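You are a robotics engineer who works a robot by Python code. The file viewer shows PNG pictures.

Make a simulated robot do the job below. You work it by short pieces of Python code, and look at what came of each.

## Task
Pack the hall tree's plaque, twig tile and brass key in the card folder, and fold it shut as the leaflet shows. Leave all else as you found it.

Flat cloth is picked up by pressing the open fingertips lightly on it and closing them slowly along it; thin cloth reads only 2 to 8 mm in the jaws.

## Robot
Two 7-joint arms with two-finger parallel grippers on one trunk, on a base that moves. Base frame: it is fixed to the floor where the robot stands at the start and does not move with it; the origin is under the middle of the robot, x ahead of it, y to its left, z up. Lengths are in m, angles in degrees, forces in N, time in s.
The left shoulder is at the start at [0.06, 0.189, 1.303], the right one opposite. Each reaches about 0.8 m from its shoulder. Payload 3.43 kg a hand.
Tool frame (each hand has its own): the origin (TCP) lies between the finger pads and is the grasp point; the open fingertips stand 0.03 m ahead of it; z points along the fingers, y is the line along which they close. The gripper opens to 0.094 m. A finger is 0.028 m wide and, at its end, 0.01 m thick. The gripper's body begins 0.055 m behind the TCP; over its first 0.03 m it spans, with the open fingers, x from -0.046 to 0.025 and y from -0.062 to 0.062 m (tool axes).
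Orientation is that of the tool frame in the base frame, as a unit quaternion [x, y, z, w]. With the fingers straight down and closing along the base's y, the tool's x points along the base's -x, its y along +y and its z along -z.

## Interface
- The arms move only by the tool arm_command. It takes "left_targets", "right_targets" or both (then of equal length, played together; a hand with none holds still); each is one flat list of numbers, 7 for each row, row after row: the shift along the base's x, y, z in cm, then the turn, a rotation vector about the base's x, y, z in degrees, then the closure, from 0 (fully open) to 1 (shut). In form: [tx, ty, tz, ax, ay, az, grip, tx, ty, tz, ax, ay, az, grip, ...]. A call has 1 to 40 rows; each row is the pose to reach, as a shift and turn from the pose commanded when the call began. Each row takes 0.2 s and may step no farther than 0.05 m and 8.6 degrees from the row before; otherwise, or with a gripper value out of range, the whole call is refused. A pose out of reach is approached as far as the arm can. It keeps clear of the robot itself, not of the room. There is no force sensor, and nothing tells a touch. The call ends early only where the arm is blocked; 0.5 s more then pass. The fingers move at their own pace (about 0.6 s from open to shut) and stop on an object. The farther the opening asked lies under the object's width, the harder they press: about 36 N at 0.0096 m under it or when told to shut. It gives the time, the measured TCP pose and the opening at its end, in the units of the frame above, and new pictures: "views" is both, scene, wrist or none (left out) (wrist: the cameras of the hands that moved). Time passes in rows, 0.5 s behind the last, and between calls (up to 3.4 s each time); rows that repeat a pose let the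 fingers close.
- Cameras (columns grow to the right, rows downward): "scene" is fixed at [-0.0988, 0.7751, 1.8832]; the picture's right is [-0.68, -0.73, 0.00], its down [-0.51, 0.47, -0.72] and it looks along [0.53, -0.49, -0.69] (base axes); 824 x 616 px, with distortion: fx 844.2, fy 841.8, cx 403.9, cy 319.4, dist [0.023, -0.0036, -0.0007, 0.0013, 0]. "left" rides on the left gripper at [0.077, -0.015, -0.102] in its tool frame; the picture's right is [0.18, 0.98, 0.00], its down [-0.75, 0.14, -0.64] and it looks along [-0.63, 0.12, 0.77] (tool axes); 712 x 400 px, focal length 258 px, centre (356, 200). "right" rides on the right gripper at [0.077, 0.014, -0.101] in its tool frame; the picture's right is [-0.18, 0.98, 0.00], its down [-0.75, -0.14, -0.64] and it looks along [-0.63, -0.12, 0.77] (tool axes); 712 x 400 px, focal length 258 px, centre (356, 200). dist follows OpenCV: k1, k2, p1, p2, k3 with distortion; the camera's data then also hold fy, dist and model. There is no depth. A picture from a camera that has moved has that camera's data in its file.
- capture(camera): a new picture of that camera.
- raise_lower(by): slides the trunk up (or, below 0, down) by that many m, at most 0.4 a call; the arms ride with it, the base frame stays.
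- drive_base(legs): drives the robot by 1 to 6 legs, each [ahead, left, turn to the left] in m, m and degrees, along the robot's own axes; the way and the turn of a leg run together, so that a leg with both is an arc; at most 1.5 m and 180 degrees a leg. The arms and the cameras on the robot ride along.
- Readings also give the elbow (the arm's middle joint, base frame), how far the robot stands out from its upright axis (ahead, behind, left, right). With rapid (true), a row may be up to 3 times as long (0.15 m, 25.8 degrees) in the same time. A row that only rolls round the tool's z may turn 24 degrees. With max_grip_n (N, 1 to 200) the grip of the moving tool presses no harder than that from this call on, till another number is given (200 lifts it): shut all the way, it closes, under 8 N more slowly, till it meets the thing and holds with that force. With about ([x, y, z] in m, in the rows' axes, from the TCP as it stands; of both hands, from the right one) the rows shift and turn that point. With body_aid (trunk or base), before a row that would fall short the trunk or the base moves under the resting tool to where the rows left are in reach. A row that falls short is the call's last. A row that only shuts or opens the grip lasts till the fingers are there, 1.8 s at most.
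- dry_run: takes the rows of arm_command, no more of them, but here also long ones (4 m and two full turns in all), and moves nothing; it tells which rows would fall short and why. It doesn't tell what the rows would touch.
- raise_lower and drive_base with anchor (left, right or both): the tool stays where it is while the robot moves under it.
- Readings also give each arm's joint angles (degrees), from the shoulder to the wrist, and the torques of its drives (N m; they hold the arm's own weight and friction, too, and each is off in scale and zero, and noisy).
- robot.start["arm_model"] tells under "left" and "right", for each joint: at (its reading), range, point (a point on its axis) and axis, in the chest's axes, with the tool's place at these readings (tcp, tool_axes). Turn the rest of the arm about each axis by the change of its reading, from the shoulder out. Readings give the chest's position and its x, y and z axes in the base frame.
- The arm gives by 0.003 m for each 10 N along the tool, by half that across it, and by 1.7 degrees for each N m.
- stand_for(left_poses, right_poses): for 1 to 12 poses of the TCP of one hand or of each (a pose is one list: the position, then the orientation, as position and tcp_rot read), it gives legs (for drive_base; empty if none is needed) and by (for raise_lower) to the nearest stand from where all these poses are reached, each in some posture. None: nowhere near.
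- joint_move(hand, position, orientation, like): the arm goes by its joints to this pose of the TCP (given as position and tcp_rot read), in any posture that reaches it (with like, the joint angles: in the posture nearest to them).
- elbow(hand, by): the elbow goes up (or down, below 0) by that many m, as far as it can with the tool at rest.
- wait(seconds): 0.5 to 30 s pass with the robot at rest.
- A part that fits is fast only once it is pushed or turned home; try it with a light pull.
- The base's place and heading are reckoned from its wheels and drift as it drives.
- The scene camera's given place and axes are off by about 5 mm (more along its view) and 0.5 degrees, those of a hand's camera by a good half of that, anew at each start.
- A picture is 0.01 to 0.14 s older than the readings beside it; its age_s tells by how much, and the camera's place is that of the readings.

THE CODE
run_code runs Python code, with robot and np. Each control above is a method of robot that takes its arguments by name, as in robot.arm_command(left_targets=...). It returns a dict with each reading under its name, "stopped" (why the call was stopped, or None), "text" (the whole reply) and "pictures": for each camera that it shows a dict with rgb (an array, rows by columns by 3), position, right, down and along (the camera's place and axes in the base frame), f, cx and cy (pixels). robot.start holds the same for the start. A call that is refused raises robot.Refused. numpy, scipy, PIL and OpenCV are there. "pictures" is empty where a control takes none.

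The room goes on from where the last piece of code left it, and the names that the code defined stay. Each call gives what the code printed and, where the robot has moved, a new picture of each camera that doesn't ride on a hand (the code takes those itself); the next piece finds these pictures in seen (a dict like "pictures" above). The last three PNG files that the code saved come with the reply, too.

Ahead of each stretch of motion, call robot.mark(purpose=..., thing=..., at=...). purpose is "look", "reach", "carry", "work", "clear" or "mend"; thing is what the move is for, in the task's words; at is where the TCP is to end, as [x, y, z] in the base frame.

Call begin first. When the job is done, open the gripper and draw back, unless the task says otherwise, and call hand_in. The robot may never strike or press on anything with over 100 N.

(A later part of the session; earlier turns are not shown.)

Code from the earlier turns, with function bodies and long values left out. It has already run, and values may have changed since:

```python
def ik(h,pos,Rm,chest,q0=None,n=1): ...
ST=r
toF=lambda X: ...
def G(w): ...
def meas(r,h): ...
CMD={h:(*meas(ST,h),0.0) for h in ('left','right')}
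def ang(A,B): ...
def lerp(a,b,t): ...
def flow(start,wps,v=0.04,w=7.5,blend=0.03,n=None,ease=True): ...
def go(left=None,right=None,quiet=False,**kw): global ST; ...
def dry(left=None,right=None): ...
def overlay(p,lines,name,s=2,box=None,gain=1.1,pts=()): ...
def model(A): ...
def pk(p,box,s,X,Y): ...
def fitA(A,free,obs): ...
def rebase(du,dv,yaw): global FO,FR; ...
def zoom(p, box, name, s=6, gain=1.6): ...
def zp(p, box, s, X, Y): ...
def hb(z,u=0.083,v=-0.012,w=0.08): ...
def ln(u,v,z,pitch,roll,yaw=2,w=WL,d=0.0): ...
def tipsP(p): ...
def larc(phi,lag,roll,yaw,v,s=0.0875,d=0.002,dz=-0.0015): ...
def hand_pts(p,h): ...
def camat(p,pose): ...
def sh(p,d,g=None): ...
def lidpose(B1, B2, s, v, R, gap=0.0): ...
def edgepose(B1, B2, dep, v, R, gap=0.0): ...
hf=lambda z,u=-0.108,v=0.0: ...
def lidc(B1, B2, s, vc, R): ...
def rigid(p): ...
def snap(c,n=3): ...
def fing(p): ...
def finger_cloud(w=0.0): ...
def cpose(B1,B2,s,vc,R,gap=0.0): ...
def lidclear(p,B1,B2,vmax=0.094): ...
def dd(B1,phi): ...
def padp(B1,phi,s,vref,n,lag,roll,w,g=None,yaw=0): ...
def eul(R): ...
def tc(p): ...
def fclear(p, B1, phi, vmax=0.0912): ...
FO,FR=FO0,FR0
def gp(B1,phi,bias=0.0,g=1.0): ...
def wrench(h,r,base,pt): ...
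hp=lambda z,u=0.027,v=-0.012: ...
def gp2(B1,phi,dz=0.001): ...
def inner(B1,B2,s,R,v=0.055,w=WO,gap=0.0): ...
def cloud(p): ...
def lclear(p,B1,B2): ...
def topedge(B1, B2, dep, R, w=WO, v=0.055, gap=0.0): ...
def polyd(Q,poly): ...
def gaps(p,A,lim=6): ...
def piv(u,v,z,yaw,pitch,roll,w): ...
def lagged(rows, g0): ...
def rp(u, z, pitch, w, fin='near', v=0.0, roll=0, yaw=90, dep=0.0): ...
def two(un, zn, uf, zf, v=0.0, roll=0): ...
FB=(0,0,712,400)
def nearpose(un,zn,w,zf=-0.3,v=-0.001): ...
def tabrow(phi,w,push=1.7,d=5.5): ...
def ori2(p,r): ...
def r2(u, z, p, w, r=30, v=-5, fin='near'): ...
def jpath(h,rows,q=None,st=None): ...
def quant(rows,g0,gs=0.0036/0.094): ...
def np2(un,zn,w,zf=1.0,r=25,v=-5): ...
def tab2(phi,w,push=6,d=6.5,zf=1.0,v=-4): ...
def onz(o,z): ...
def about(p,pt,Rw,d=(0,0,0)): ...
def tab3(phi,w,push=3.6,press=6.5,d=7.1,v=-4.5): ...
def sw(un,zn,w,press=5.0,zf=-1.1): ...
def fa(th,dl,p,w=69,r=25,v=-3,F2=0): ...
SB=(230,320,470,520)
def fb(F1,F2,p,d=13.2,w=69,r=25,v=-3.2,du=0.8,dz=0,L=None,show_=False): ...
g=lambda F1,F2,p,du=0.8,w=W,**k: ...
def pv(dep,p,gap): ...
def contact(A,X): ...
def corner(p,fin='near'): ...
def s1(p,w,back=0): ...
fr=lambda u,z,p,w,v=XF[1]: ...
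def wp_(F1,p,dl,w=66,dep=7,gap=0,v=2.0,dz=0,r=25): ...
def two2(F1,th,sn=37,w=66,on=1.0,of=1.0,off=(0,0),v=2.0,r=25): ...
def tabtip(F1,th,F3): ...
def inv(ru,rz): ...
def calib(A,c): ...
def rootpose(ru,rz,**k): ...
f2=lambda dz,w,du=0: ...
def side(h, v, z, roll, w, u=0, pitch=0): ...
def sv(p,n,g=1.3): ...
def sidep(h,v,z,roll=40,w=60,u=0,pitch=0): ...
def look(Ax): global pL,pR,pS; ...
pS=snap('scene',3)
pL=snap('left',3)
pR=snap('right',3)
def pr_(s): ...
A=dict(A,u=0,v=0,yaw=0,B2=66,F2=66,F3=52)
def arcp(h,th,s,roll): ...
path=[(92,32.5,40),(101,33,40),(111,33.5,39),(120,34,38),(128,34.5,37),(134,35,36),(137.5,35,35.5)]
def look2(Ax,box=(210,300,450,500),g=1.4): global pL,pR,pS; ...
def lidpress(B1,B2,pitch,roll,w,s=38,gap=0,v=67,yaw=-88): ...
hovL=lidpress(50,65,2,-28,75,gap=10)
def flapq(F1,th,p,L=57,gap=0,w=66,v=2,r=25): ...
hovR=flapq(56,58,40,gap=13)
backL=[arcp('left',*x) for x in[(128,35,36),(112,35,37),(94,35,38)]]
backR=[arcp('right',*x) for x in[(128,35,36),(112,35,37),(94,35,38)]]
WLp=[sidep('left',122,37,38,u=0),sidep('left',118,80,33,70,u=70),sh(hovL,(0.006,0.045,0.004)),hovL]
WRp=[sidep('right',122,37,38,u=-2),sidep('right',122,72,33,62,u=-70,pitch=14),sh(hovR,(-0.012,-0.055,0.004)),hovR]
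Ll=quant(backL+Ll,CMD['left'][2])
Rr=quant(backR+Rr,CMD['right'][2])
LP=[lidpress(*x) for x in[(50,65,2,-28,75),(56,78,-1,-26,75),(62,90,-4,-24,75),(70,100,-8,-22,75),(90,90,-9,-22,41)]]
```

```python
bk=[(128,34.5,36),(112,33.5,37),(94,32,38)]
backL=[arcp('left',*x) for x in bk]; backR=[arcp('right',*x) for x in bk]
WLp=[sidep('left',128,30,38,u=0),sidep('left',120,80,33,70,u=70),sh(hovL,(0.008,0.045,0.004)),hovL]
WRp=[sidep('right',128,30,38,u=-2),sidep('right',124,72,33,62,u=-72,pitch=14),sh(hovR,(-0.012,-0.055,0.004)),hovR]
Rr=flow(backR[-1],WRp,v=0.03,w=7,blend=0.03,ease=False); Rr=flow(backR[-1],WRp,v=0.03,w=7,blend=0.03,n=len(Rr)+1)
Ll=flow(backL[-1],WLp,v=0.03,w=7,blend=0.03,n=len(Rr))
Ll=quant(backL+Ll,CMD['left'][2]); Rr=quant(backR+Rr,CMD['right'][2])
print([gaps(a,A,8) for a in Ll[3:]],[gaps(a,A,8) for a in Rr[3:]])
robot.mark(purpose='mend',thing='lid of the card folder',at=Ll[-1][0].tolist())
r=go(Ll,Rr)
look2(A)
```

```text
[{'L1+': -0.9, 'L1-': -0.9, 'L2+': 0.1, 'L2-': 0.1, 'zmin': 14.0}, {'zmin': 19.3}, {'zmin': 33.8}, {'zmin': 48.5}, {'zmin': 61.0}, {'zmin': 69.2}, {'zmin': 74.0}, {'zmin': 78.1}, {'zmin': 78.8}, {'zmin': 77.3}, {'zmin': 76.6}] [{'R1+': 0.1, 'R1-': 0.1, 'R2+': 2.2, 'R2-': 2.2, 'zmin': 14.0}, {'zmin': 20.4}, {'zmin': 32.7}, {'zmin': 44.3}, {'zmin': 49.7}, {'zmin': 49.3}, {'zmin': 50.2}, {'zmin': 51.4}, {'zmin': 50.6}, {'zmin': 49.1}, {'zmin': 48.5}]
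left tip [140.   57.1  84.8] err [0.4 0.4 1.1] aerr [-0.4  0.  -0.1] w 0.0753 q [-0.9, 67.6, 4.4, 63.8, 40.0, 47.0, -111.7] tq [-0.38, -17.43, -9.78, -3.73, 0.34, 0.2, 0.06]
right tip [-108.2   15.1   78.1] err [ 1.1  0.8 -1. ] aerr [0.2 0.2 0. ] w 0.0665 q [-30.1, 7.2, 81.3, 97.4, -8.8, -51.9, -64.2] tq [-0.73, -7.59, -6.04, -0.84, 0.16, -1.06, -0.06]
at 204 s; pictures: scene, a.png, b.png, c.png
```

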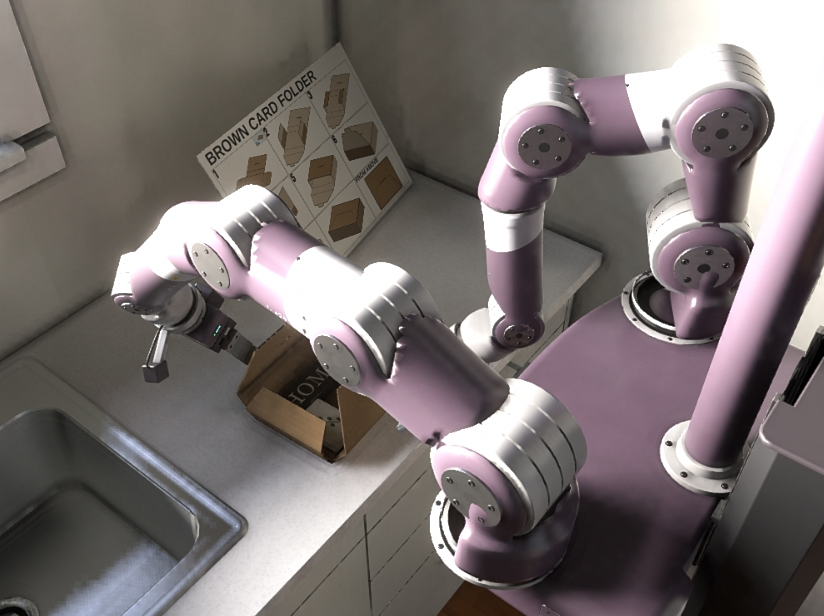

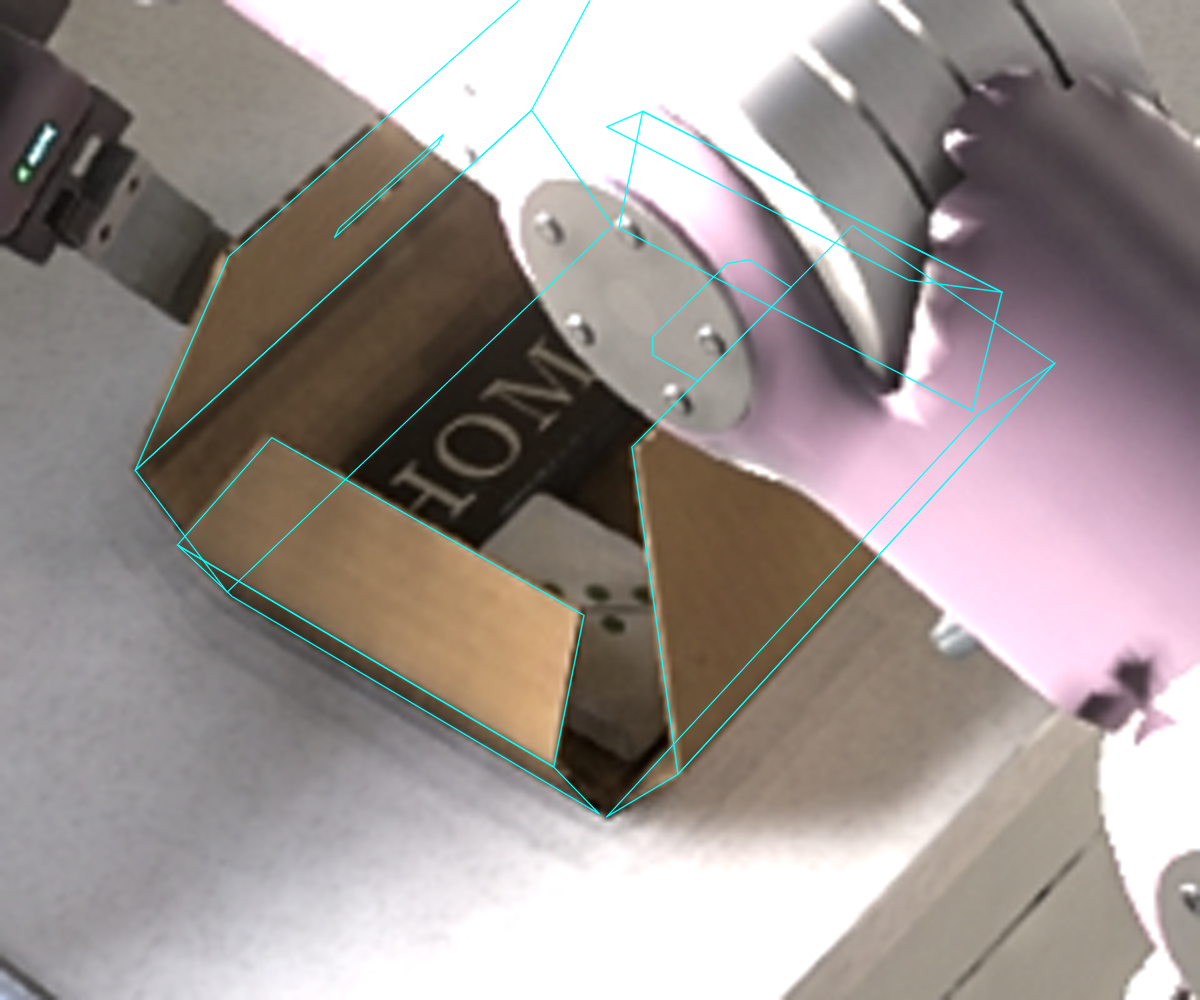

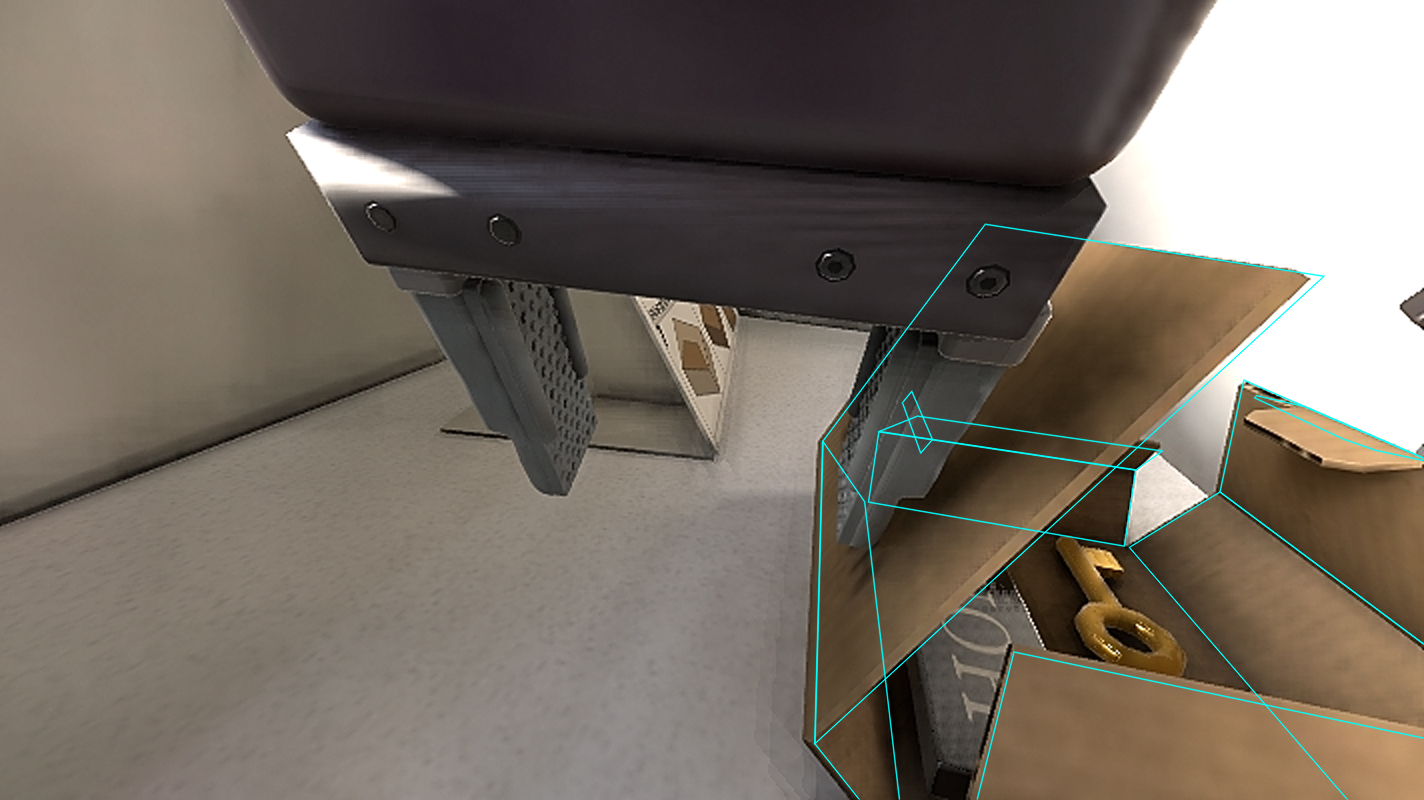

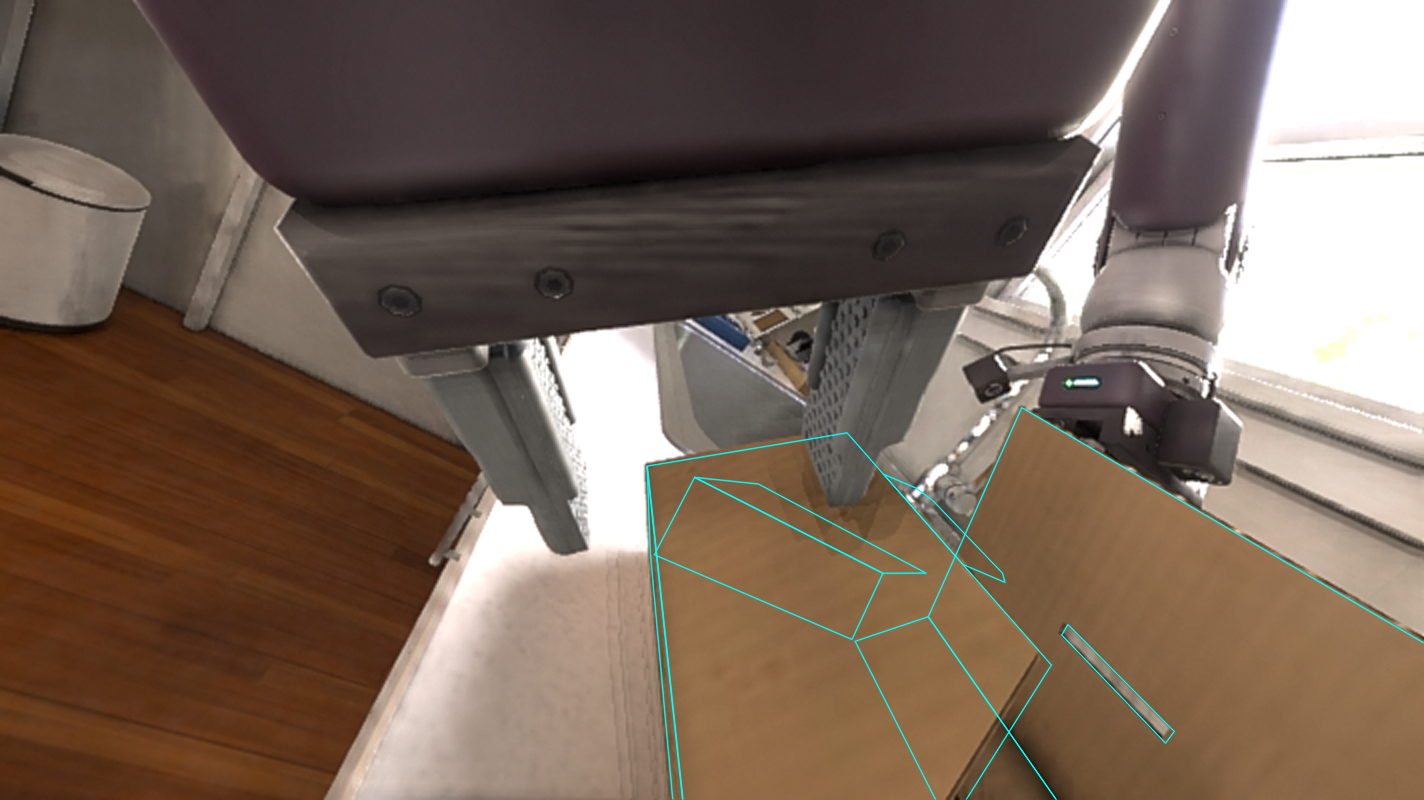

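```python
obs=[('T2r',pk(pL,FB,2,1245,421)),('T2l',pk(pL,FB,2,1322,463)),('F2r',pk(pR,FB,2,1036,655)),('F1l',pk(pR,FB,2,646,464)),('F1r',pk(pL,FB,2,1219,492)),('F2r',pk(pL,FB,2,1243,384)),
('F2l',pk(pS,(210,300,450,500),5,637,446)),('F1l',pk(pS,(210,300,450,500),5,678,770)),('F0l',pk(pS,(210,300,450,500),5,606,815)),('B1l',pk(pS,(210,300,450,500),5,136,468)),('B2l',pk(pS,(210,300,450,500),5,226,254)),('B2l',pk(pR,FB,2,1021,408)),('B1l',pk(pL,FB,2,810,742)),('B2l',pk(pL,FB,2,1312,276)),('S0r',pk(pR,FB,2,1164,740)),('F0r',pk(pL,FB,2,1128,547)),('R1f',pk(pL,FB,2,1135,470))]
B=fitA(dict(A,F3=75),['u','v','yaw','B1','B2','F1','F2','F3','R1'],obs)
P_,PAN_=model(B); print({k:(P_[k]*1000).round(1) for k in['T2l','T0l','F1l','B2l']})
LPath=[(50,64.5,2,-28,75),(52,69,1,-27.5,75),(55,76,0,-27,75),(58,83,-1.5,-26,75),(61,90,-3,-25,75),(64,96,-4.5,-24,75),(68,100,-6,-23,72),(73,101,-7.5,-22,65),(78,99,-8.5,-22,58),(83,95.5,-9,-22,51),(87,92.5,-9,-22,45),(90,90,-9,-22,40)]
for x in LPath:
    Ax=dict(B,B1=x[0],B2=x[1]); Pp,PN=model(Ax); tip=Pp['B2l'].copy(); tip[1]=0
    print(x[:2],(tip*1000).round(0)[[0,2]],'tab',(polyd(tip[None],PN[9])*1000).round(1),'flap',(polyd(tip[None],PN[8])*1000).round(1),gaps(lidpress(*x),Ax,14))
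```

```text
{'u': 0.7, 'v': 1.1, 'yaw': -0.5, 'B1': 49.4, 'B2': 65.1, 'F1': 54.8, 'F2': 68.0, 'F3': 72.3, 'R1': 65.5} res [ 0.   0.4 -3.8 -1.2 -3.4 -4.  -0.6 -0.5 -2.2 -1.3  0.1  0.3 -2.6  0.9
 -1.3  1.7 -1.5  0.6 -1.2  0.1 -1.   0.2 -0.7 -0.1  1.  -0.5 -0.6  0.4
 -0.4 -1.  -1.2 -0.9  0.  -0.3]
{'T2l': array([-36.6,  18.4, 102.3]), 'T0l': array([-54.9,  22.9, 107.3]), 'F1l': array([-98. ,  93.2,  39.5]), 'B2l': array([ 45.6,  91.9, 158.4])}
(50, 64.5) [ 45. 159.] tab [99.5] flap [112.8] {'B2-': -1.0, 'zmin': 72.5}
(52, 69) [ 30. 153.] tab [83.7] flap [96.6] {'B2-': -1.0, 'zmin': 72.0}
(55, 76) [  9. 140.] tab [59.3] flap [72.] {'B2-': -1.0, 'zmin': 68.6}
(58, 83) [-10. 124.] tab [34.9] flap [48.6] {'L2-': 9.8, 'B2-': -0.8, 'zmin': 63.1}
(61, 90) [-25. 106.] tab [12.3] flap [30.2] {'L2-': 7.6, 'B2-': -0.6, 'zmin': 56.1}
(64, 96) [-36.  87.] tab [15.2] flap [27.] {'L2-': 5.2, 'B2-': -0.4, 'zmin': 49.0}
(68, 100) [-44.  70.] tab [33.1] flap [29.4] {'L2-': 3.6, 'B2-': -0.3, 'zmin': 42.5}
(73, 101) [-50.  57.] tab [47.] flap [31.2] {'L2-': 2.7, 'B2-': -0.1, 'zmin': 38.3}
(78, 99) [-55.  51.] tab [54.1] flap [30.8] {'L2-': 2.3, 'B2-': -0.1, 'zmin': 37.2}
(83, 95.5) [-59.  48.] tab [57.9] flap [29.] {'L2-': 2.3, 'B1+': 10.7, 'B2+': 10.7, 'B2-': -0.0, 'zmin': 37.5}
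(87, 92.5) [-62.  46.] tab [60.8] flap [27.4] {'L2-': 2.2, 'B1+': 4.5, 'B2+': 4.8, 'B2-': -0.0, 'zmin': 38.1}
(90, 90) [-64.  45.] tab [62.5] flap [26.] {'L2-': 2.1, 'B1+': -0.8, 'B2+': -0.1, 'B2-': 0.0, 'zmin': 38.6}
at 204 s; pictures: none, as the robot has not moved
```

```python
rebase(B['u'],B['v'],B['yaw']); A=dict(B,u=0,v=0,yaw=0)
LPath=[(49.4,65,2,-28,75,1.5),(51.5,69,1,-27.5,75,0),(54,76,0,-27,75,0),(57,83,-1.5,-26,75,0),(60,90,-3,-25,75,0),(63,96,-4.5,-24,75,0),(67,100.5,-6,-23,71,0),(72,101.5,-7.5,-22,65,0),(77,100,-8.5,-22,58,-0.3),(82,96.5,-9,-22,52,-1),(86,93.5,-9,-22,46.5,-1.8),(90,90,-9,-22,40,-2.3)]
def lp(B1,B2,p,r,w,g): return lidpress(B1,B2,p,r,w,s=46-8*np.cos(np.radians(180-B1-B2+p)),gap=g)
Ll=[lp(*x) for x in LPath]
print(tipsP(Ll[-1]).round(1))
Ll=lagged(Ll,CMD['left'][2])
robot.mark(purpose='work',thing='lid of the card folder',at=Ll[-1][0].tolist())
r=go(Ll)
look2(dict(A,B1=90,B2=90,L1=83,R1=83,L2=96,R2=96),box=SB)
```

```text
[[33.7 41.5 53.9]
 [26.3 41.7 55. ]
 [73.2 40.4 47.5]
 [80.6 40.2 46.3]
 [32.8 67.5 43.5]
 [25.4 67.7 44.7]
 [72.3 66.4 37.2]
 [79.7 66.2 36. ]]
left tip [53.5 54.4 47.8] err [0.5 0.5 2.2] aerr [-0.1  0.   0.2] w 0.0399 q [-4.4, 64.2, 9.2, 72.6, 33.0, 45.6, -108.0] tq [-0.8, -14.65, -8.21, -2.67, 0.14, 0.14, 0.08]
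right tip [-109.    12.9   78.2] err [ 1.1  0.6 -0.9] aerr [0.2 0.2 0. ] w 0.0665 q [-29.9, 7.2, 81.3, 97.4, -9.0, -51.9, -64.1] tq [-1.12, -7.25, -5.98, -1.13, 0.21, -0.99, -0.09]
at 207 s; pictures: scene, a.png, b.png, c.png
```

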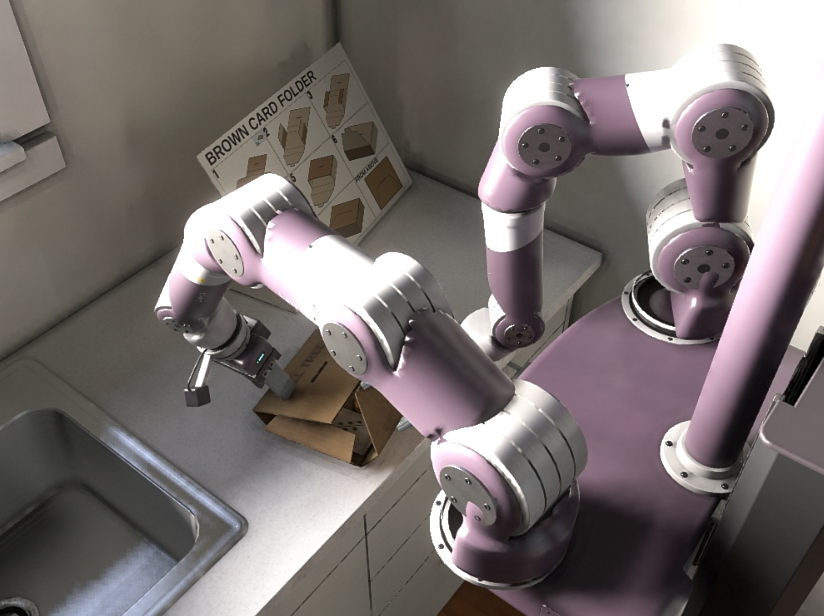

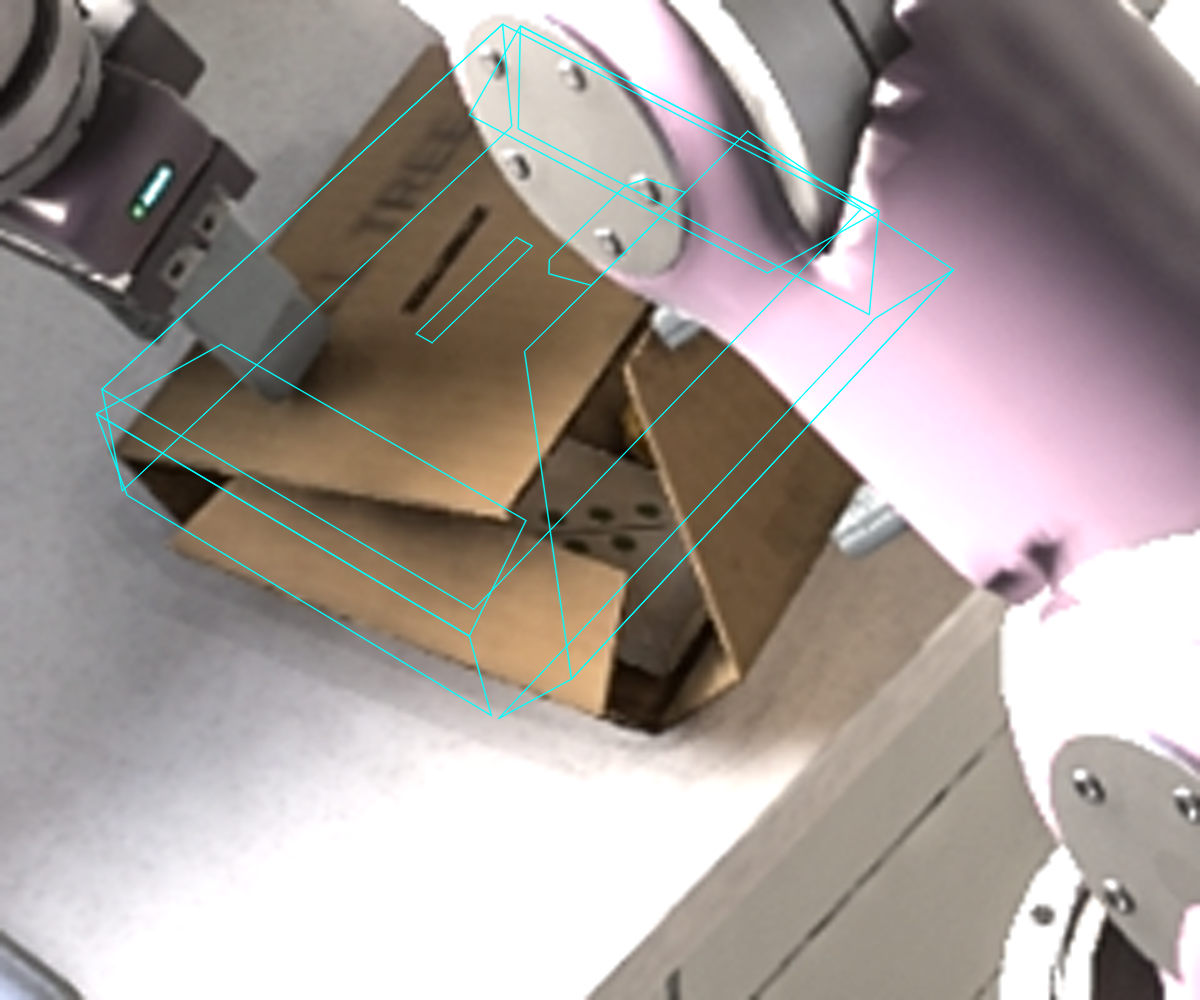

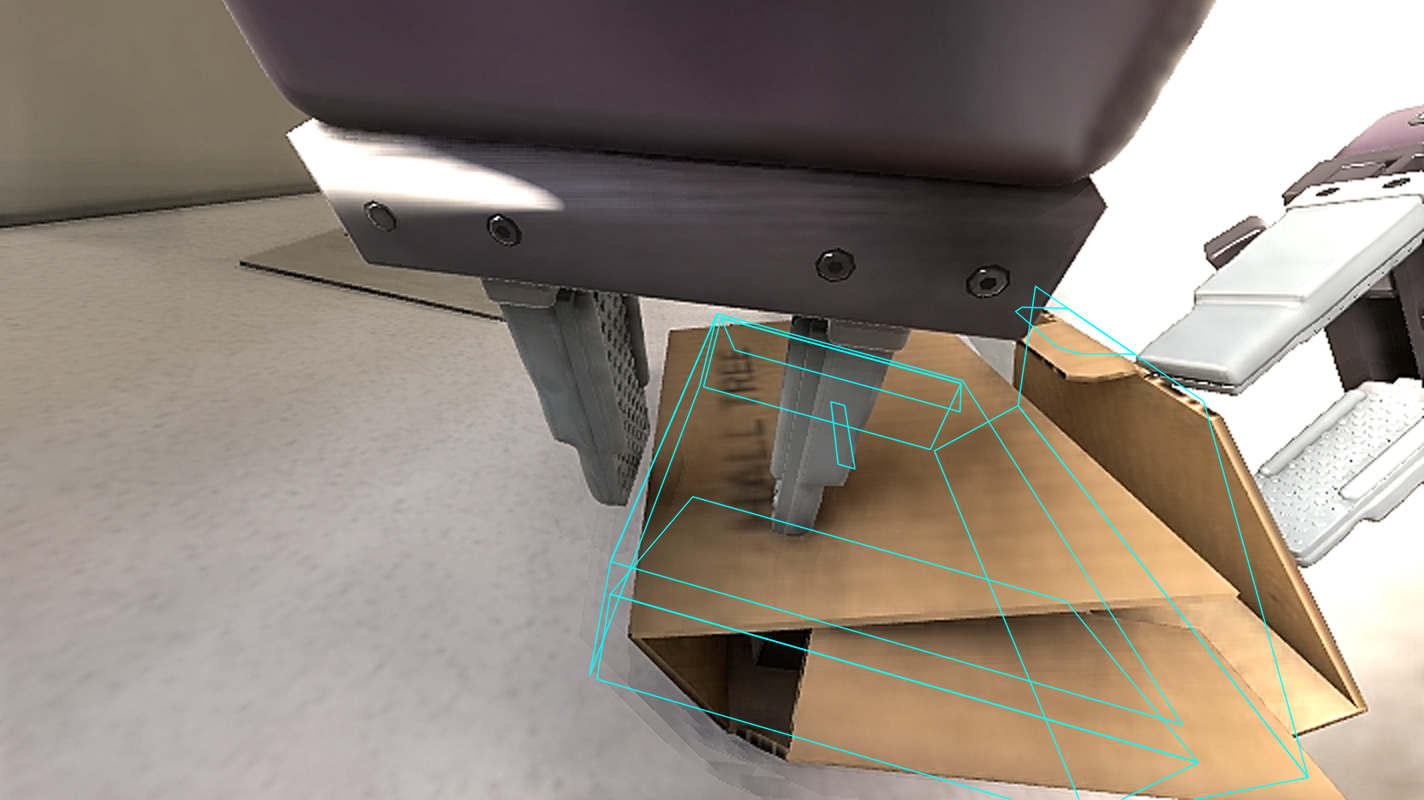

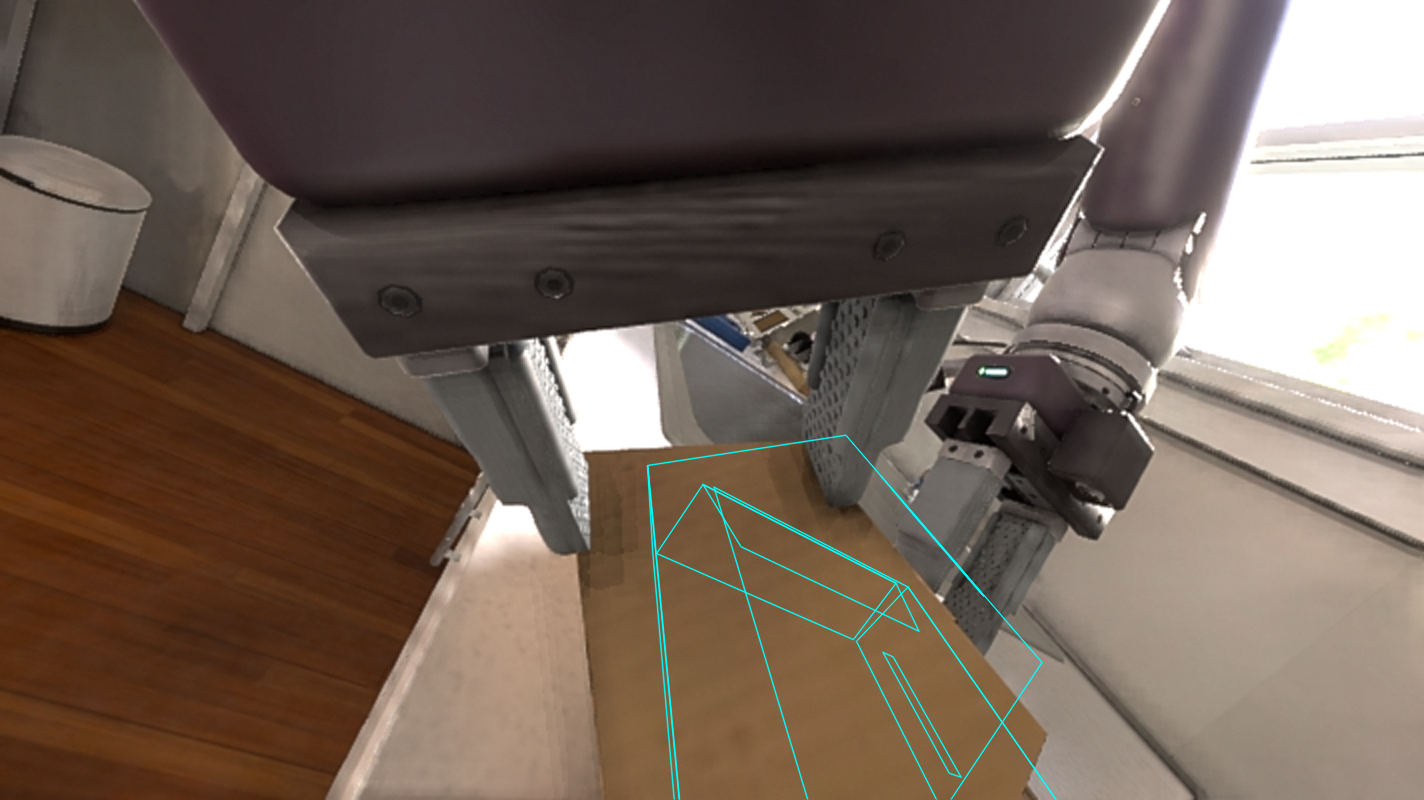

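```python
obs=[('B1l',pk(pS,SB,5,116,455)),('B2l',pk(pS,SB,5,506,517)),('L1b',pk(pS,SB,5,173,546)),('L1f',pk(pS,SB,5,603,715)),('L2f',pk(pS,SB,5,626,572)),('F0l',pk(pS,SB,5,657,733)),('F1l',pk(pS,SB,5,741,679)),('F2l',pk(pS,SB,5,626,370)),
('S0l',pk(pS,SB,5,402,308)),('S1r',pk(pS,SB,5,489,213)),
('B1l',pk(pL,FB,2,631,637)),('B2l',pk(pL,FB,2,1238,594)),('B1r',pk(pL,FB,2,670,331)),('L1b',pk(pL,FB,2,789,758)),('B0l',pk(pL,FB,2,727,729)),('F1l',pk(pL,FB,2,1365,710)),('F2l',pk(pL,FB,2,1213,416)),('L2f',pk(pL,FB,2,1196,628)),('T2l',pk(pL,FB,2,1068,376)),
('F2r',pk(pR,FB,2,1046,736))]
B=fitA(dict(A,u=-20,yaw=8,B1=55,B2=108,L1=70,L2=95),['u','v','yaw','B1','B2','F1','F2','F3','L1','L2'],obs)
B2_=fitA(B,['u','v','yaw','B1','B2','F1','F2','F3','L1','L2','rx','ry','z'],obs)
B.update(R1=68,R2=85)
_,PAN=model(B)
overlay(pS,PAN,'a.png',s=5,box=SB,gain=1.4); overlay(pL,PAN,'b.png',s=2,gain=1.3); overlay(pR,PAN,'c.png',s=2,gain=1.3)
for h in('left','right'): print(h,gaps((*meas(ST,h),G(ST[h+'_width'])),B,12))
```

```text
{'u': -24.4, 'v': -6.6, 'yaw': 9.6, 'B1': 47.0, 'B2': 115.0, 'F1': 56.6, 'F2': 76.2, 'F3': 73.0, 'L1': 58.7, 'L2': 107.3} res [-1.2 -0.6 -1.5 -0.9 -1.3 -0.8 -0.8  0.  -0.1  0.5 -1.2  0.6 -1.3  0.4
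 -1.9 -0.3 -0.8  0.9  0.9 -0.9  0.1 -1.2 -0.9 -1.2 -0.6 -0.2  0.8  1.5
 -0.5 -0.9 -1.4 -2.6 -2.9 -1.6 -0.9 -1.9 -0.8 -0.1 -4.3 -5.5]
{'u': -24.7, 'v': -7.8, 'yaw': 9.7, 'B1': 46.7, 'B2': 115.0, 'F1': 55.6, 'F2': 77.9, 'F3': 70.5, 'L1': 58.5, 'L2': 107.3, 'rx': -0.9, 'ry': 0.2, 'z': -0.3} res [-0.7 -0.3 -1.7 -1.  -0.7 -0.3 -0.3  0.1  0.2  0.4 -0.5  0.2 -0.4  0.6
 -1.9  0.3 -0.7  0.6  0.9 -1.5 -0.1 -1.7 -0.4 -1.  -1.   1.1  1.2  1.2
 -0.9  0.2 -0.9 -2.3 -2.4 -3.3 -0.7 -1.4 -0.8 -0.1 -4.6 -3.6]
left {'L2-': 9.9, 'B1+': 7.9, 'B2+': 7.9, 'B2-': 0.4, 'zmin': 38.5}
right {'F2+': 11.2, 'F2-': 2.3, 'T-': 3.3, 'zmin': 47.5}
at 207 s; pictures: a.png, b.png, c.png
```

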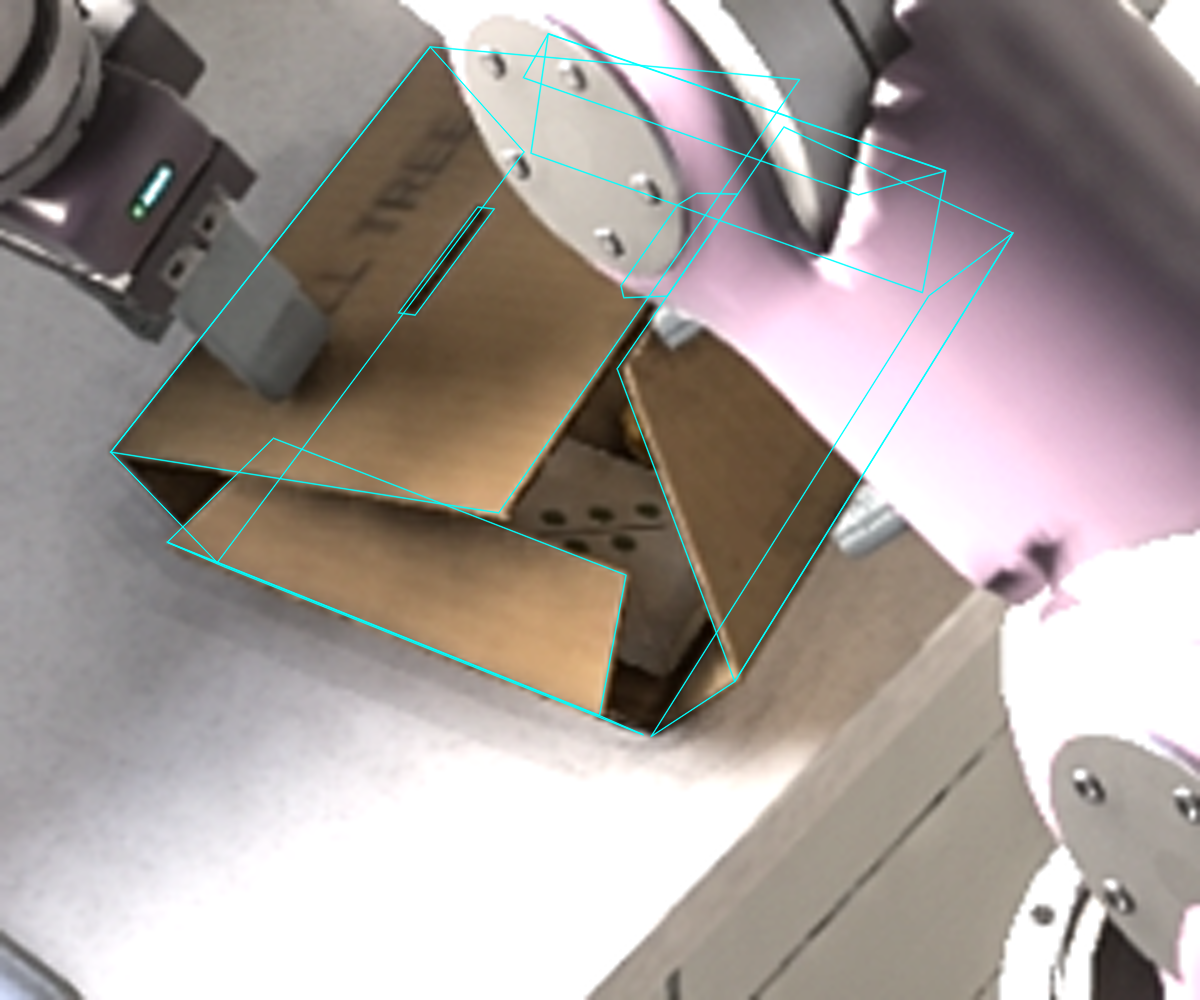

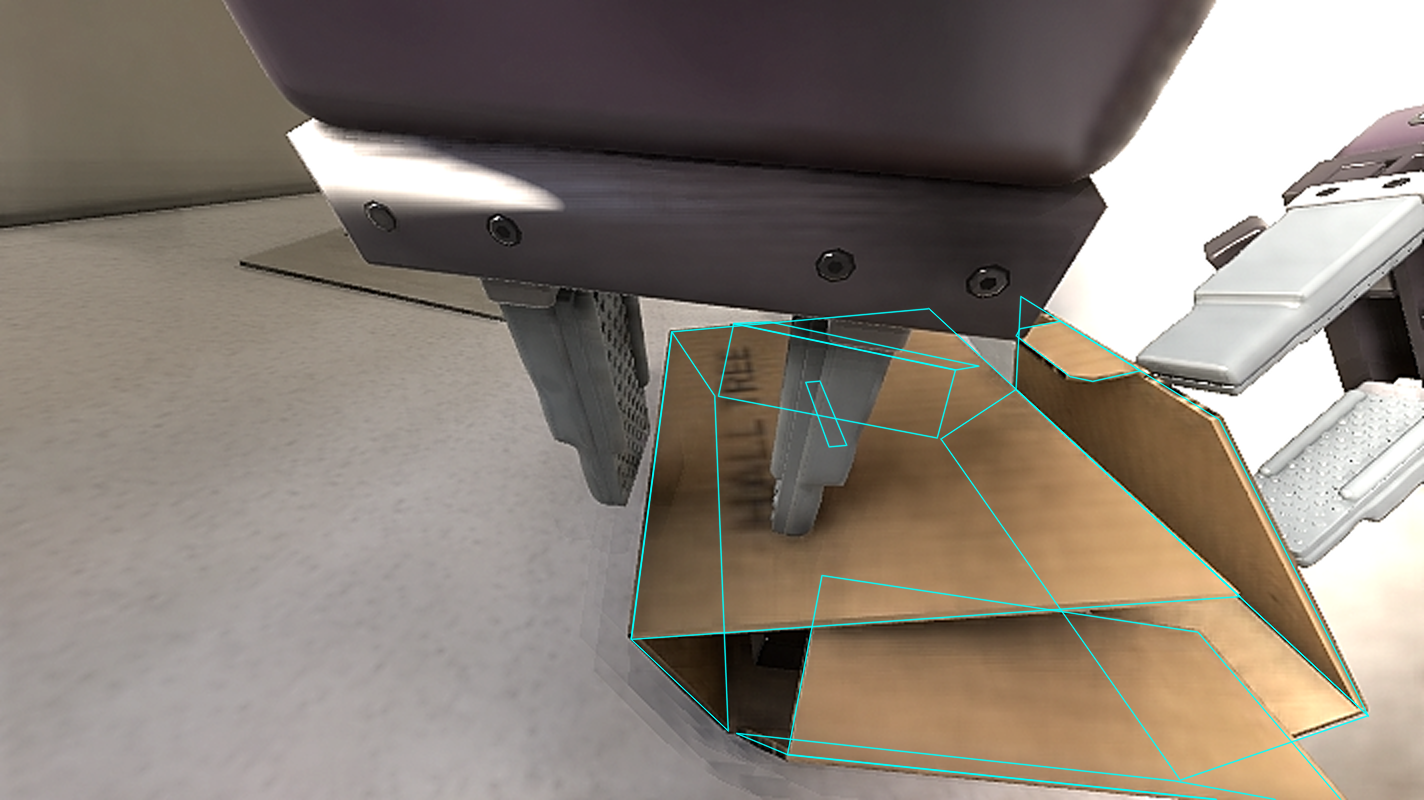

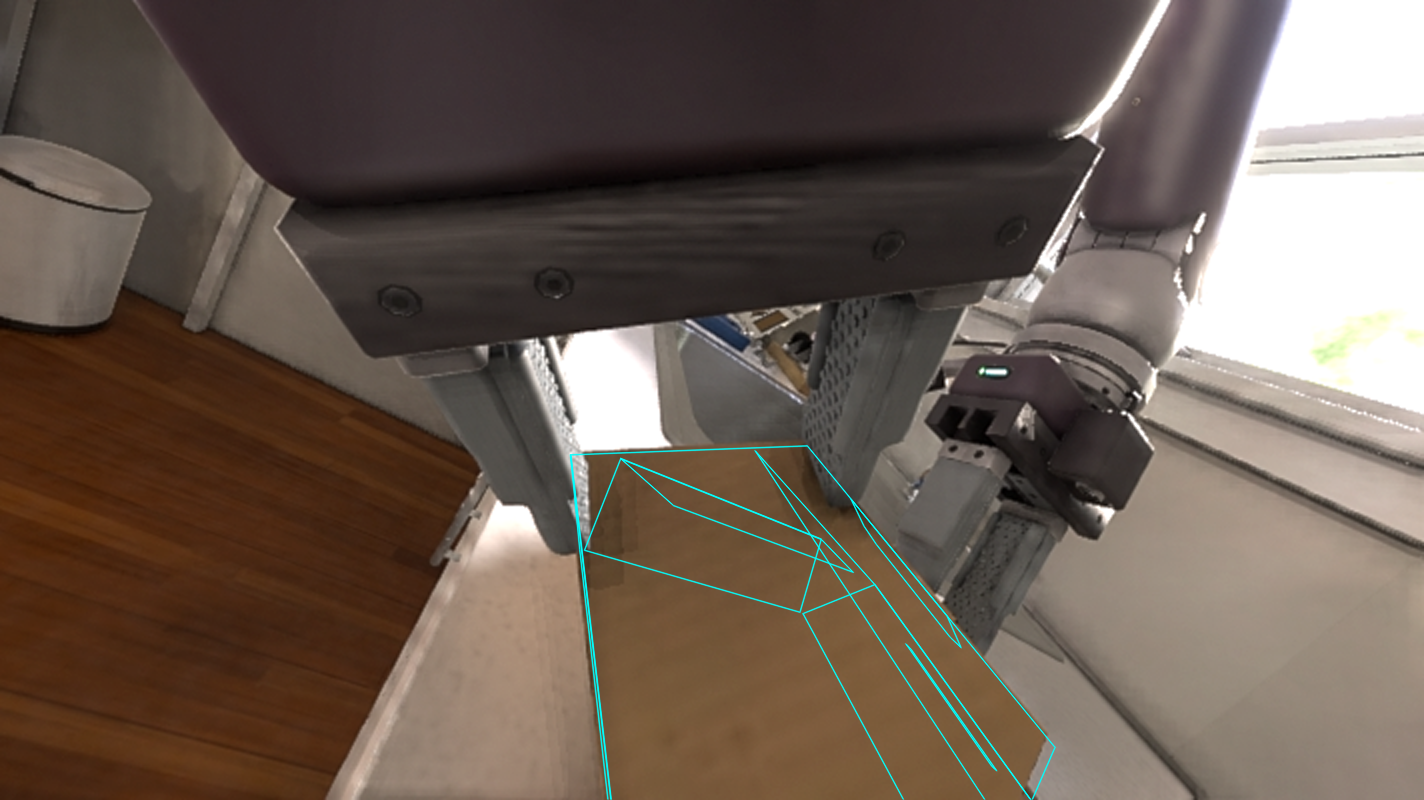

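```python
rebase(B['u'],B['v'],B['yaw']); A=dict(B,u=0,v=0,yaw=0)
ml=(*meas(ST,'left'),G(ST['left_width'])); print(tipsP(ml).round(1),eul(ml[1]),tipsP(CMD['left'])[4].round(1))
print(corner(CMD['right']),corner(CMD['right'],'far'),eul(CMD['right'][1]))
def farinfo(p,B1):
    a=np.radians(B1); Hh=np.array([70.9+46*np.cos(a),-1+46*np.sin(a)]); w=0.094*(1-p[2])
    xs,zs=np.meshgrid(np.linspace(-0.0135,0.0135,28),np.linspace(0,0.03,61)); Fp=np.c_[xs.ravel(),np.full(xs.size,w/2),zs.ravel()]
    Q=(Fp@p[1].T+p[0]-FO)@FR*1000; low=Q[Q[:,2].argmin()]
    k=(abs(Q[:,2]-Hh[1])<0.6)&(Q[:,1]<91)
    if not k.any(): return None,round(Hh[1]-low[2],1),None
    i=Q[k][:,0].argmin(); return round(Q[k][i,0]-Hh[0]-1.2,1),round(Hh[1]-low[2],1),round(Q[k][i,1])
for a_,yaw,pitch,roll,w in[(162,-70,-10,-30,50),(162,-65,-12,-33,50),(165,-65,-12,-33,50),(165,-70,-12,-33,50),(165,-70,-15,-33,50),(165,-70,-15,-38,50),(165,-75,-18,-33,50),(165,-75,-18,-33,46)]:
    p=lidpress(47,a_-47,pitch,roll,w,s=44,v=62,yaw=yaw)
    e,q=ik('left',p[0],p[1],(np.array(ST['chest position']),np.array(ST['chest axes']).T),np.array(ST['left_joint angles']))[0]
    print(a_,yaw,pitch,roll,w,farinfo(p,47),round(e,2),q.round(0))
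for F1,th in((57,36),(57,33),(65,30),(75,24),(82,17)):
    p,pp,L_=two2(F1,th,41,on=1.0,of=1.0,v=33); e,q=ik('right',p[0],p[1],(np.array(ST['chest position']),np.array(ST['chest axes']).T),np.array(ST['right_joint angles']))[0]
    print(F1,th,round(pp,1),round(L_,1),[x.round(0) for x in tabtip(F1,th,73)],round(e,2),q.round(0),(toF(p[0]-p[1][:,2]*0.205)*1000).round())
```

```text
[[ 66.   38.   56.1]
 [ 58.7  39.4  57.3]
 [104.7  30.5  49.8]
 [111.9  29.   48.6]
 [ 69.3  63.8  45.7]
 [ 62.   65.2  46.9]
 [108.   56.2  39.4]
 [115.2  54.8  38.2]] [-97. -12. -20.] [68.7 63.5 43.5]
[-104.60499027   24.13470842   53.45389254] [-54.68240153  16.13840525  95.87787478] [99. 40. 25.]
162 -70 -10 -30 50 (np.float64(3.7), np.float64(1.1), 73) 0.0 [   1.   64.   11.   75.   47.   45. -100.]
162 -65 -12 -33 50 (np.float64(2.7), np.float64(4.9), 78) 0.0 [  2.  67.  10.  73.  48.  49. -97.]
165 -65 -12 -33 50 (np.float64(2.5), np.float64(7.1), 79) 0.0 [  2.  67.  10.  73.  48.  49. -97.]
165 -70 -12 -33 50 (np.float64(3.8), np.float64(5.2), 74) 0.0 [   2.   66.   11.   73.   48.   49. -102.]
165 -70 -15 -33 50 (np.float64(4.1), np.float64(7.2), 74) 0.0 [  2.  69.   9.  70.  45.  53. -98.]
165 -70 -15 -38 50 (np.float64(4.4), np.float64(7.8), 74) 0.19 [   4.   81.  -12.   82.   51.   54. -106.]
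165 -75 -18 -33 50 (np.float64(5.1), np.float64(7.2), 69) 0.57 [   2.   80.  -12.   80.   44.   54. -102.]
165 -75 -18 -33 46 (np.float64(0.8), np.float64(5.6), 68) 0.51 [   2.   80.  -12.   80.   44.   54. -103.]
57 36 44.3 63.9 [array([-33.,  88.]), array([-18.,  77.])] 0.0 [-27.  14.  83.  89. -18. -56. -69.] [-223.  -54.  212.]
57 33 41.4 64.3 [array([-30.,  84.]), array([-16.,  72.])] 0.0 [-26.  14.  81.  90. -20. -52. -67.] [-214.  -54.  219.]
65 30 38.3 63.6 [array([-22.,  84.]), array([-8., 71.])] 0.0 [-25.  15.  78.  91. -23. -47. -64.] [-199.  -54.  228.]
75 24 32.1 63.0 [array([-10.,  80.]), array([ 2., 65.])] 0.0 [-24.  17.  71.  92. -31. -39. -55.] [-171.  -54.  241.]
82 17 25.1 63.0 [array([-1., 72.]), array([10., 56.])] 0.0 [-23.  22.  60.  93. -41. -32. -44.] [-141.  -54.  251.]
at 207 s; pictures: none, as the robot has not moved
```

```python
for w in (40,41,42,43):
    print(w,farinfo(lidpress(47,118.5,-13,-33,w,s=37,v=63,yaw=-63),47))
PV=[(162.5,-92,-11.5,-23,46,35.5,-1.5),(163,-85,-11.5,-25.5,51,36,-1.5),(164,-78,-12,-28,51,36.5,-1.5),(165,-71,-12.5,-30.5,51,37,-1.5),(165.5,-65,-13,-32.5,47,37,-1.5),(165.5,-63,-13,-33,42,37,-1.5)]
Ll=[lidpress(47,a_-47,p,r_,w,s=s_,v=63.3,yaw=y,gap=g) for a_,y,p,r_,w,s_,g in PV]
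prev=CMD['left']
for p,x in zip(Ll,PV): print(tipsP(p)[[4,5,6]].round(1).tolist(),farinfo(p,47),round(ang(prev[1],p[1]),1),gaps(p,dict(A,B2=x[0]-47),6)); prev=p
c=CMD['right']; tgt,pp,L_=two2(57,33,41,on=1.5,of=1.0,v=29)
m1=flapq(57,41,39,L=66,v=21); m2=flapq(57,35.5,38.5,L=64.5,v=26); m3=flapq(57,33.5,39.5,L=64.3,v=28.5)
Rr=[lerp(c,m1,0.4),m1,m2,m3,tgt]
for p,th in zip(Rr,(45,41,35.5,33.5,33)): print(corner(p).round(1),corner(p,'far').round(1),gaps(p,dict(A,F1=57,F2=123-th),8))
Ll=lagged(Ll,CMD['left'][2]); Rr=[c]+Rr
dry(Ll,Rr);
```

```text
40 (np.float64(-0.4), np.float64(6.4), 78)
41 (np.float64(0.6), np.float64(6.8), 78)
42 (np.float64(1.6), np.float64(7.2), 79)
43 (np.float64(2.6), np.float64(7.6), 79)
[[68.6, 63.8, 43.5], [61.2, 64.6, 44.8], [113.6, 58.7, 35.7]] (None, np.float64(-3.3), None) 5.4 {'B2-': -0.8, 'zmin': 34.7}
[[67.8, 63.8, 43.0], [60.5, 63.8, 44.6], [117.6, 63.4, 31.9]] (np.float64(14.2), np.float64(0.5), 63) 6.9 {'B2-': -1.0, 'zmin': 30.6}
[[66.9, 63.7, 42.0], [59.8, 63.1, 44.1], [115.7, 68.2, 27.9]] (np.float64(13.4), np.float64(4.6), 70) 7.0 {'B2-': -0.6, 'zmin': 26.1}
[[66.2, 63.7, 41.5], [59.3, 62.4, 44.1], [113.3, 72.7, 24.1]] (np.float64(12.1), np.float64(8.3), 77) 6.9 {'B2-': -0.9, 'zmin': 21.9}
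[[66.1, 63.7, 41.2], [59.5, 61.9, 44.2], [107.6, 75.3, 22.5]] (np.float64(6.9), np.float64(10.0), 81) 5.9 {'B2-': -0.6, 'zmin': 19.9}
[[66.1, 63.7, 41.2], [59.6, 61.7, 44.3], [102.6, 75.1, 23.8]] (np.float64(1.6), np.float64(8.7), 80) 1.9 {'B1+': 1.9, 'B2+': 1.9, 'B2-': -0.7, 'zmin': 21.1}
[-102.8   22.9   49.3] [-52.2  18.1  91.4] {'F2-': 1.9, 'T-': 4.1, 'zmin': 44.4}
[-100.1   21.    43.1] [-48.8  21.   84.7] {'F1+': 2.3, 'F2+': 2.3, 'F2-': -0.2, 'T-': 4.6, 'zmin': 38.3}
[-97.6  26.   37.8] [-46.   26.   78.9] {'F1+': 0.3, 'F2+': 0.5, 'F2-': -0.0, 'T-': 7.3, 'zmin': 33.0}
[-95.8  28.5  34.9] [-44.8  28.5  76.9] {'F1+': 0.3, 'F2+': 0.9, 'F2-': -0.0, 'zmin': 30.0}
[-94.5  29.   32.6] [-45.   29.   76.2] {'F1+': 0.5, 'F2+': 1.7, 'F2-': 0.0, 'zmin': 27.4}
every row is in reach
at 207 s; pictures: scene
```

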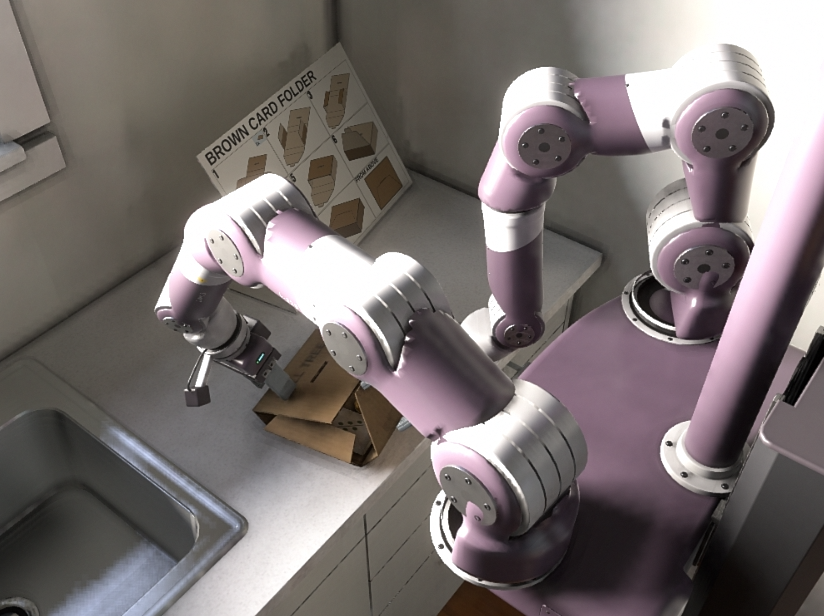

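```python
m1=flapq(57,41,38,L=65.5,v=21); m2=flapq(57,35.5,37,L=63.5,v=26); m3=flapq(57,33.3,38.5,L=63.5,v=28.5); tgt=two2(57,33,41,on=2.0,of=1.0,v=29)[0]
Rr=[c,lerp(c,m1,0.4),m1,m2,m3,tgt]
robot.mark(purpose='mend',thing='back and front walls of the card folder',at=Ll[-1][0].tolist())
r=go(Ll,Rr)
look2(dict(A,B2=118,F1=57,F2=90),box=SB,g=1.3)
```

```text
left tip [90.7 59.6 40.4] err [0.3 1.4 2.3] aerr [-0.   0.2  0. ] w 0.0427 q [2.4, 67.9, 9.8, 71.3, 46.6, 50.7, -93.2] tq [-0.95, -15.98, -7.33, -1.64, 0.36, 0.36, 0.03]
right tip [-74.3  40.5  58.8] err [-0.3 -0.9  0.5] aerr [0.1 0.3 0.3] w 0.0665 q [-24.3, 14.0, 81.4, 90.5, -22.1, -52.5, -67.1] tq [-0.78, -7.75, -6.28, -2.17, 0.47, -0.97, -0.16]
at 210 s; pictures: scene, a.png, b.png, c.png
```

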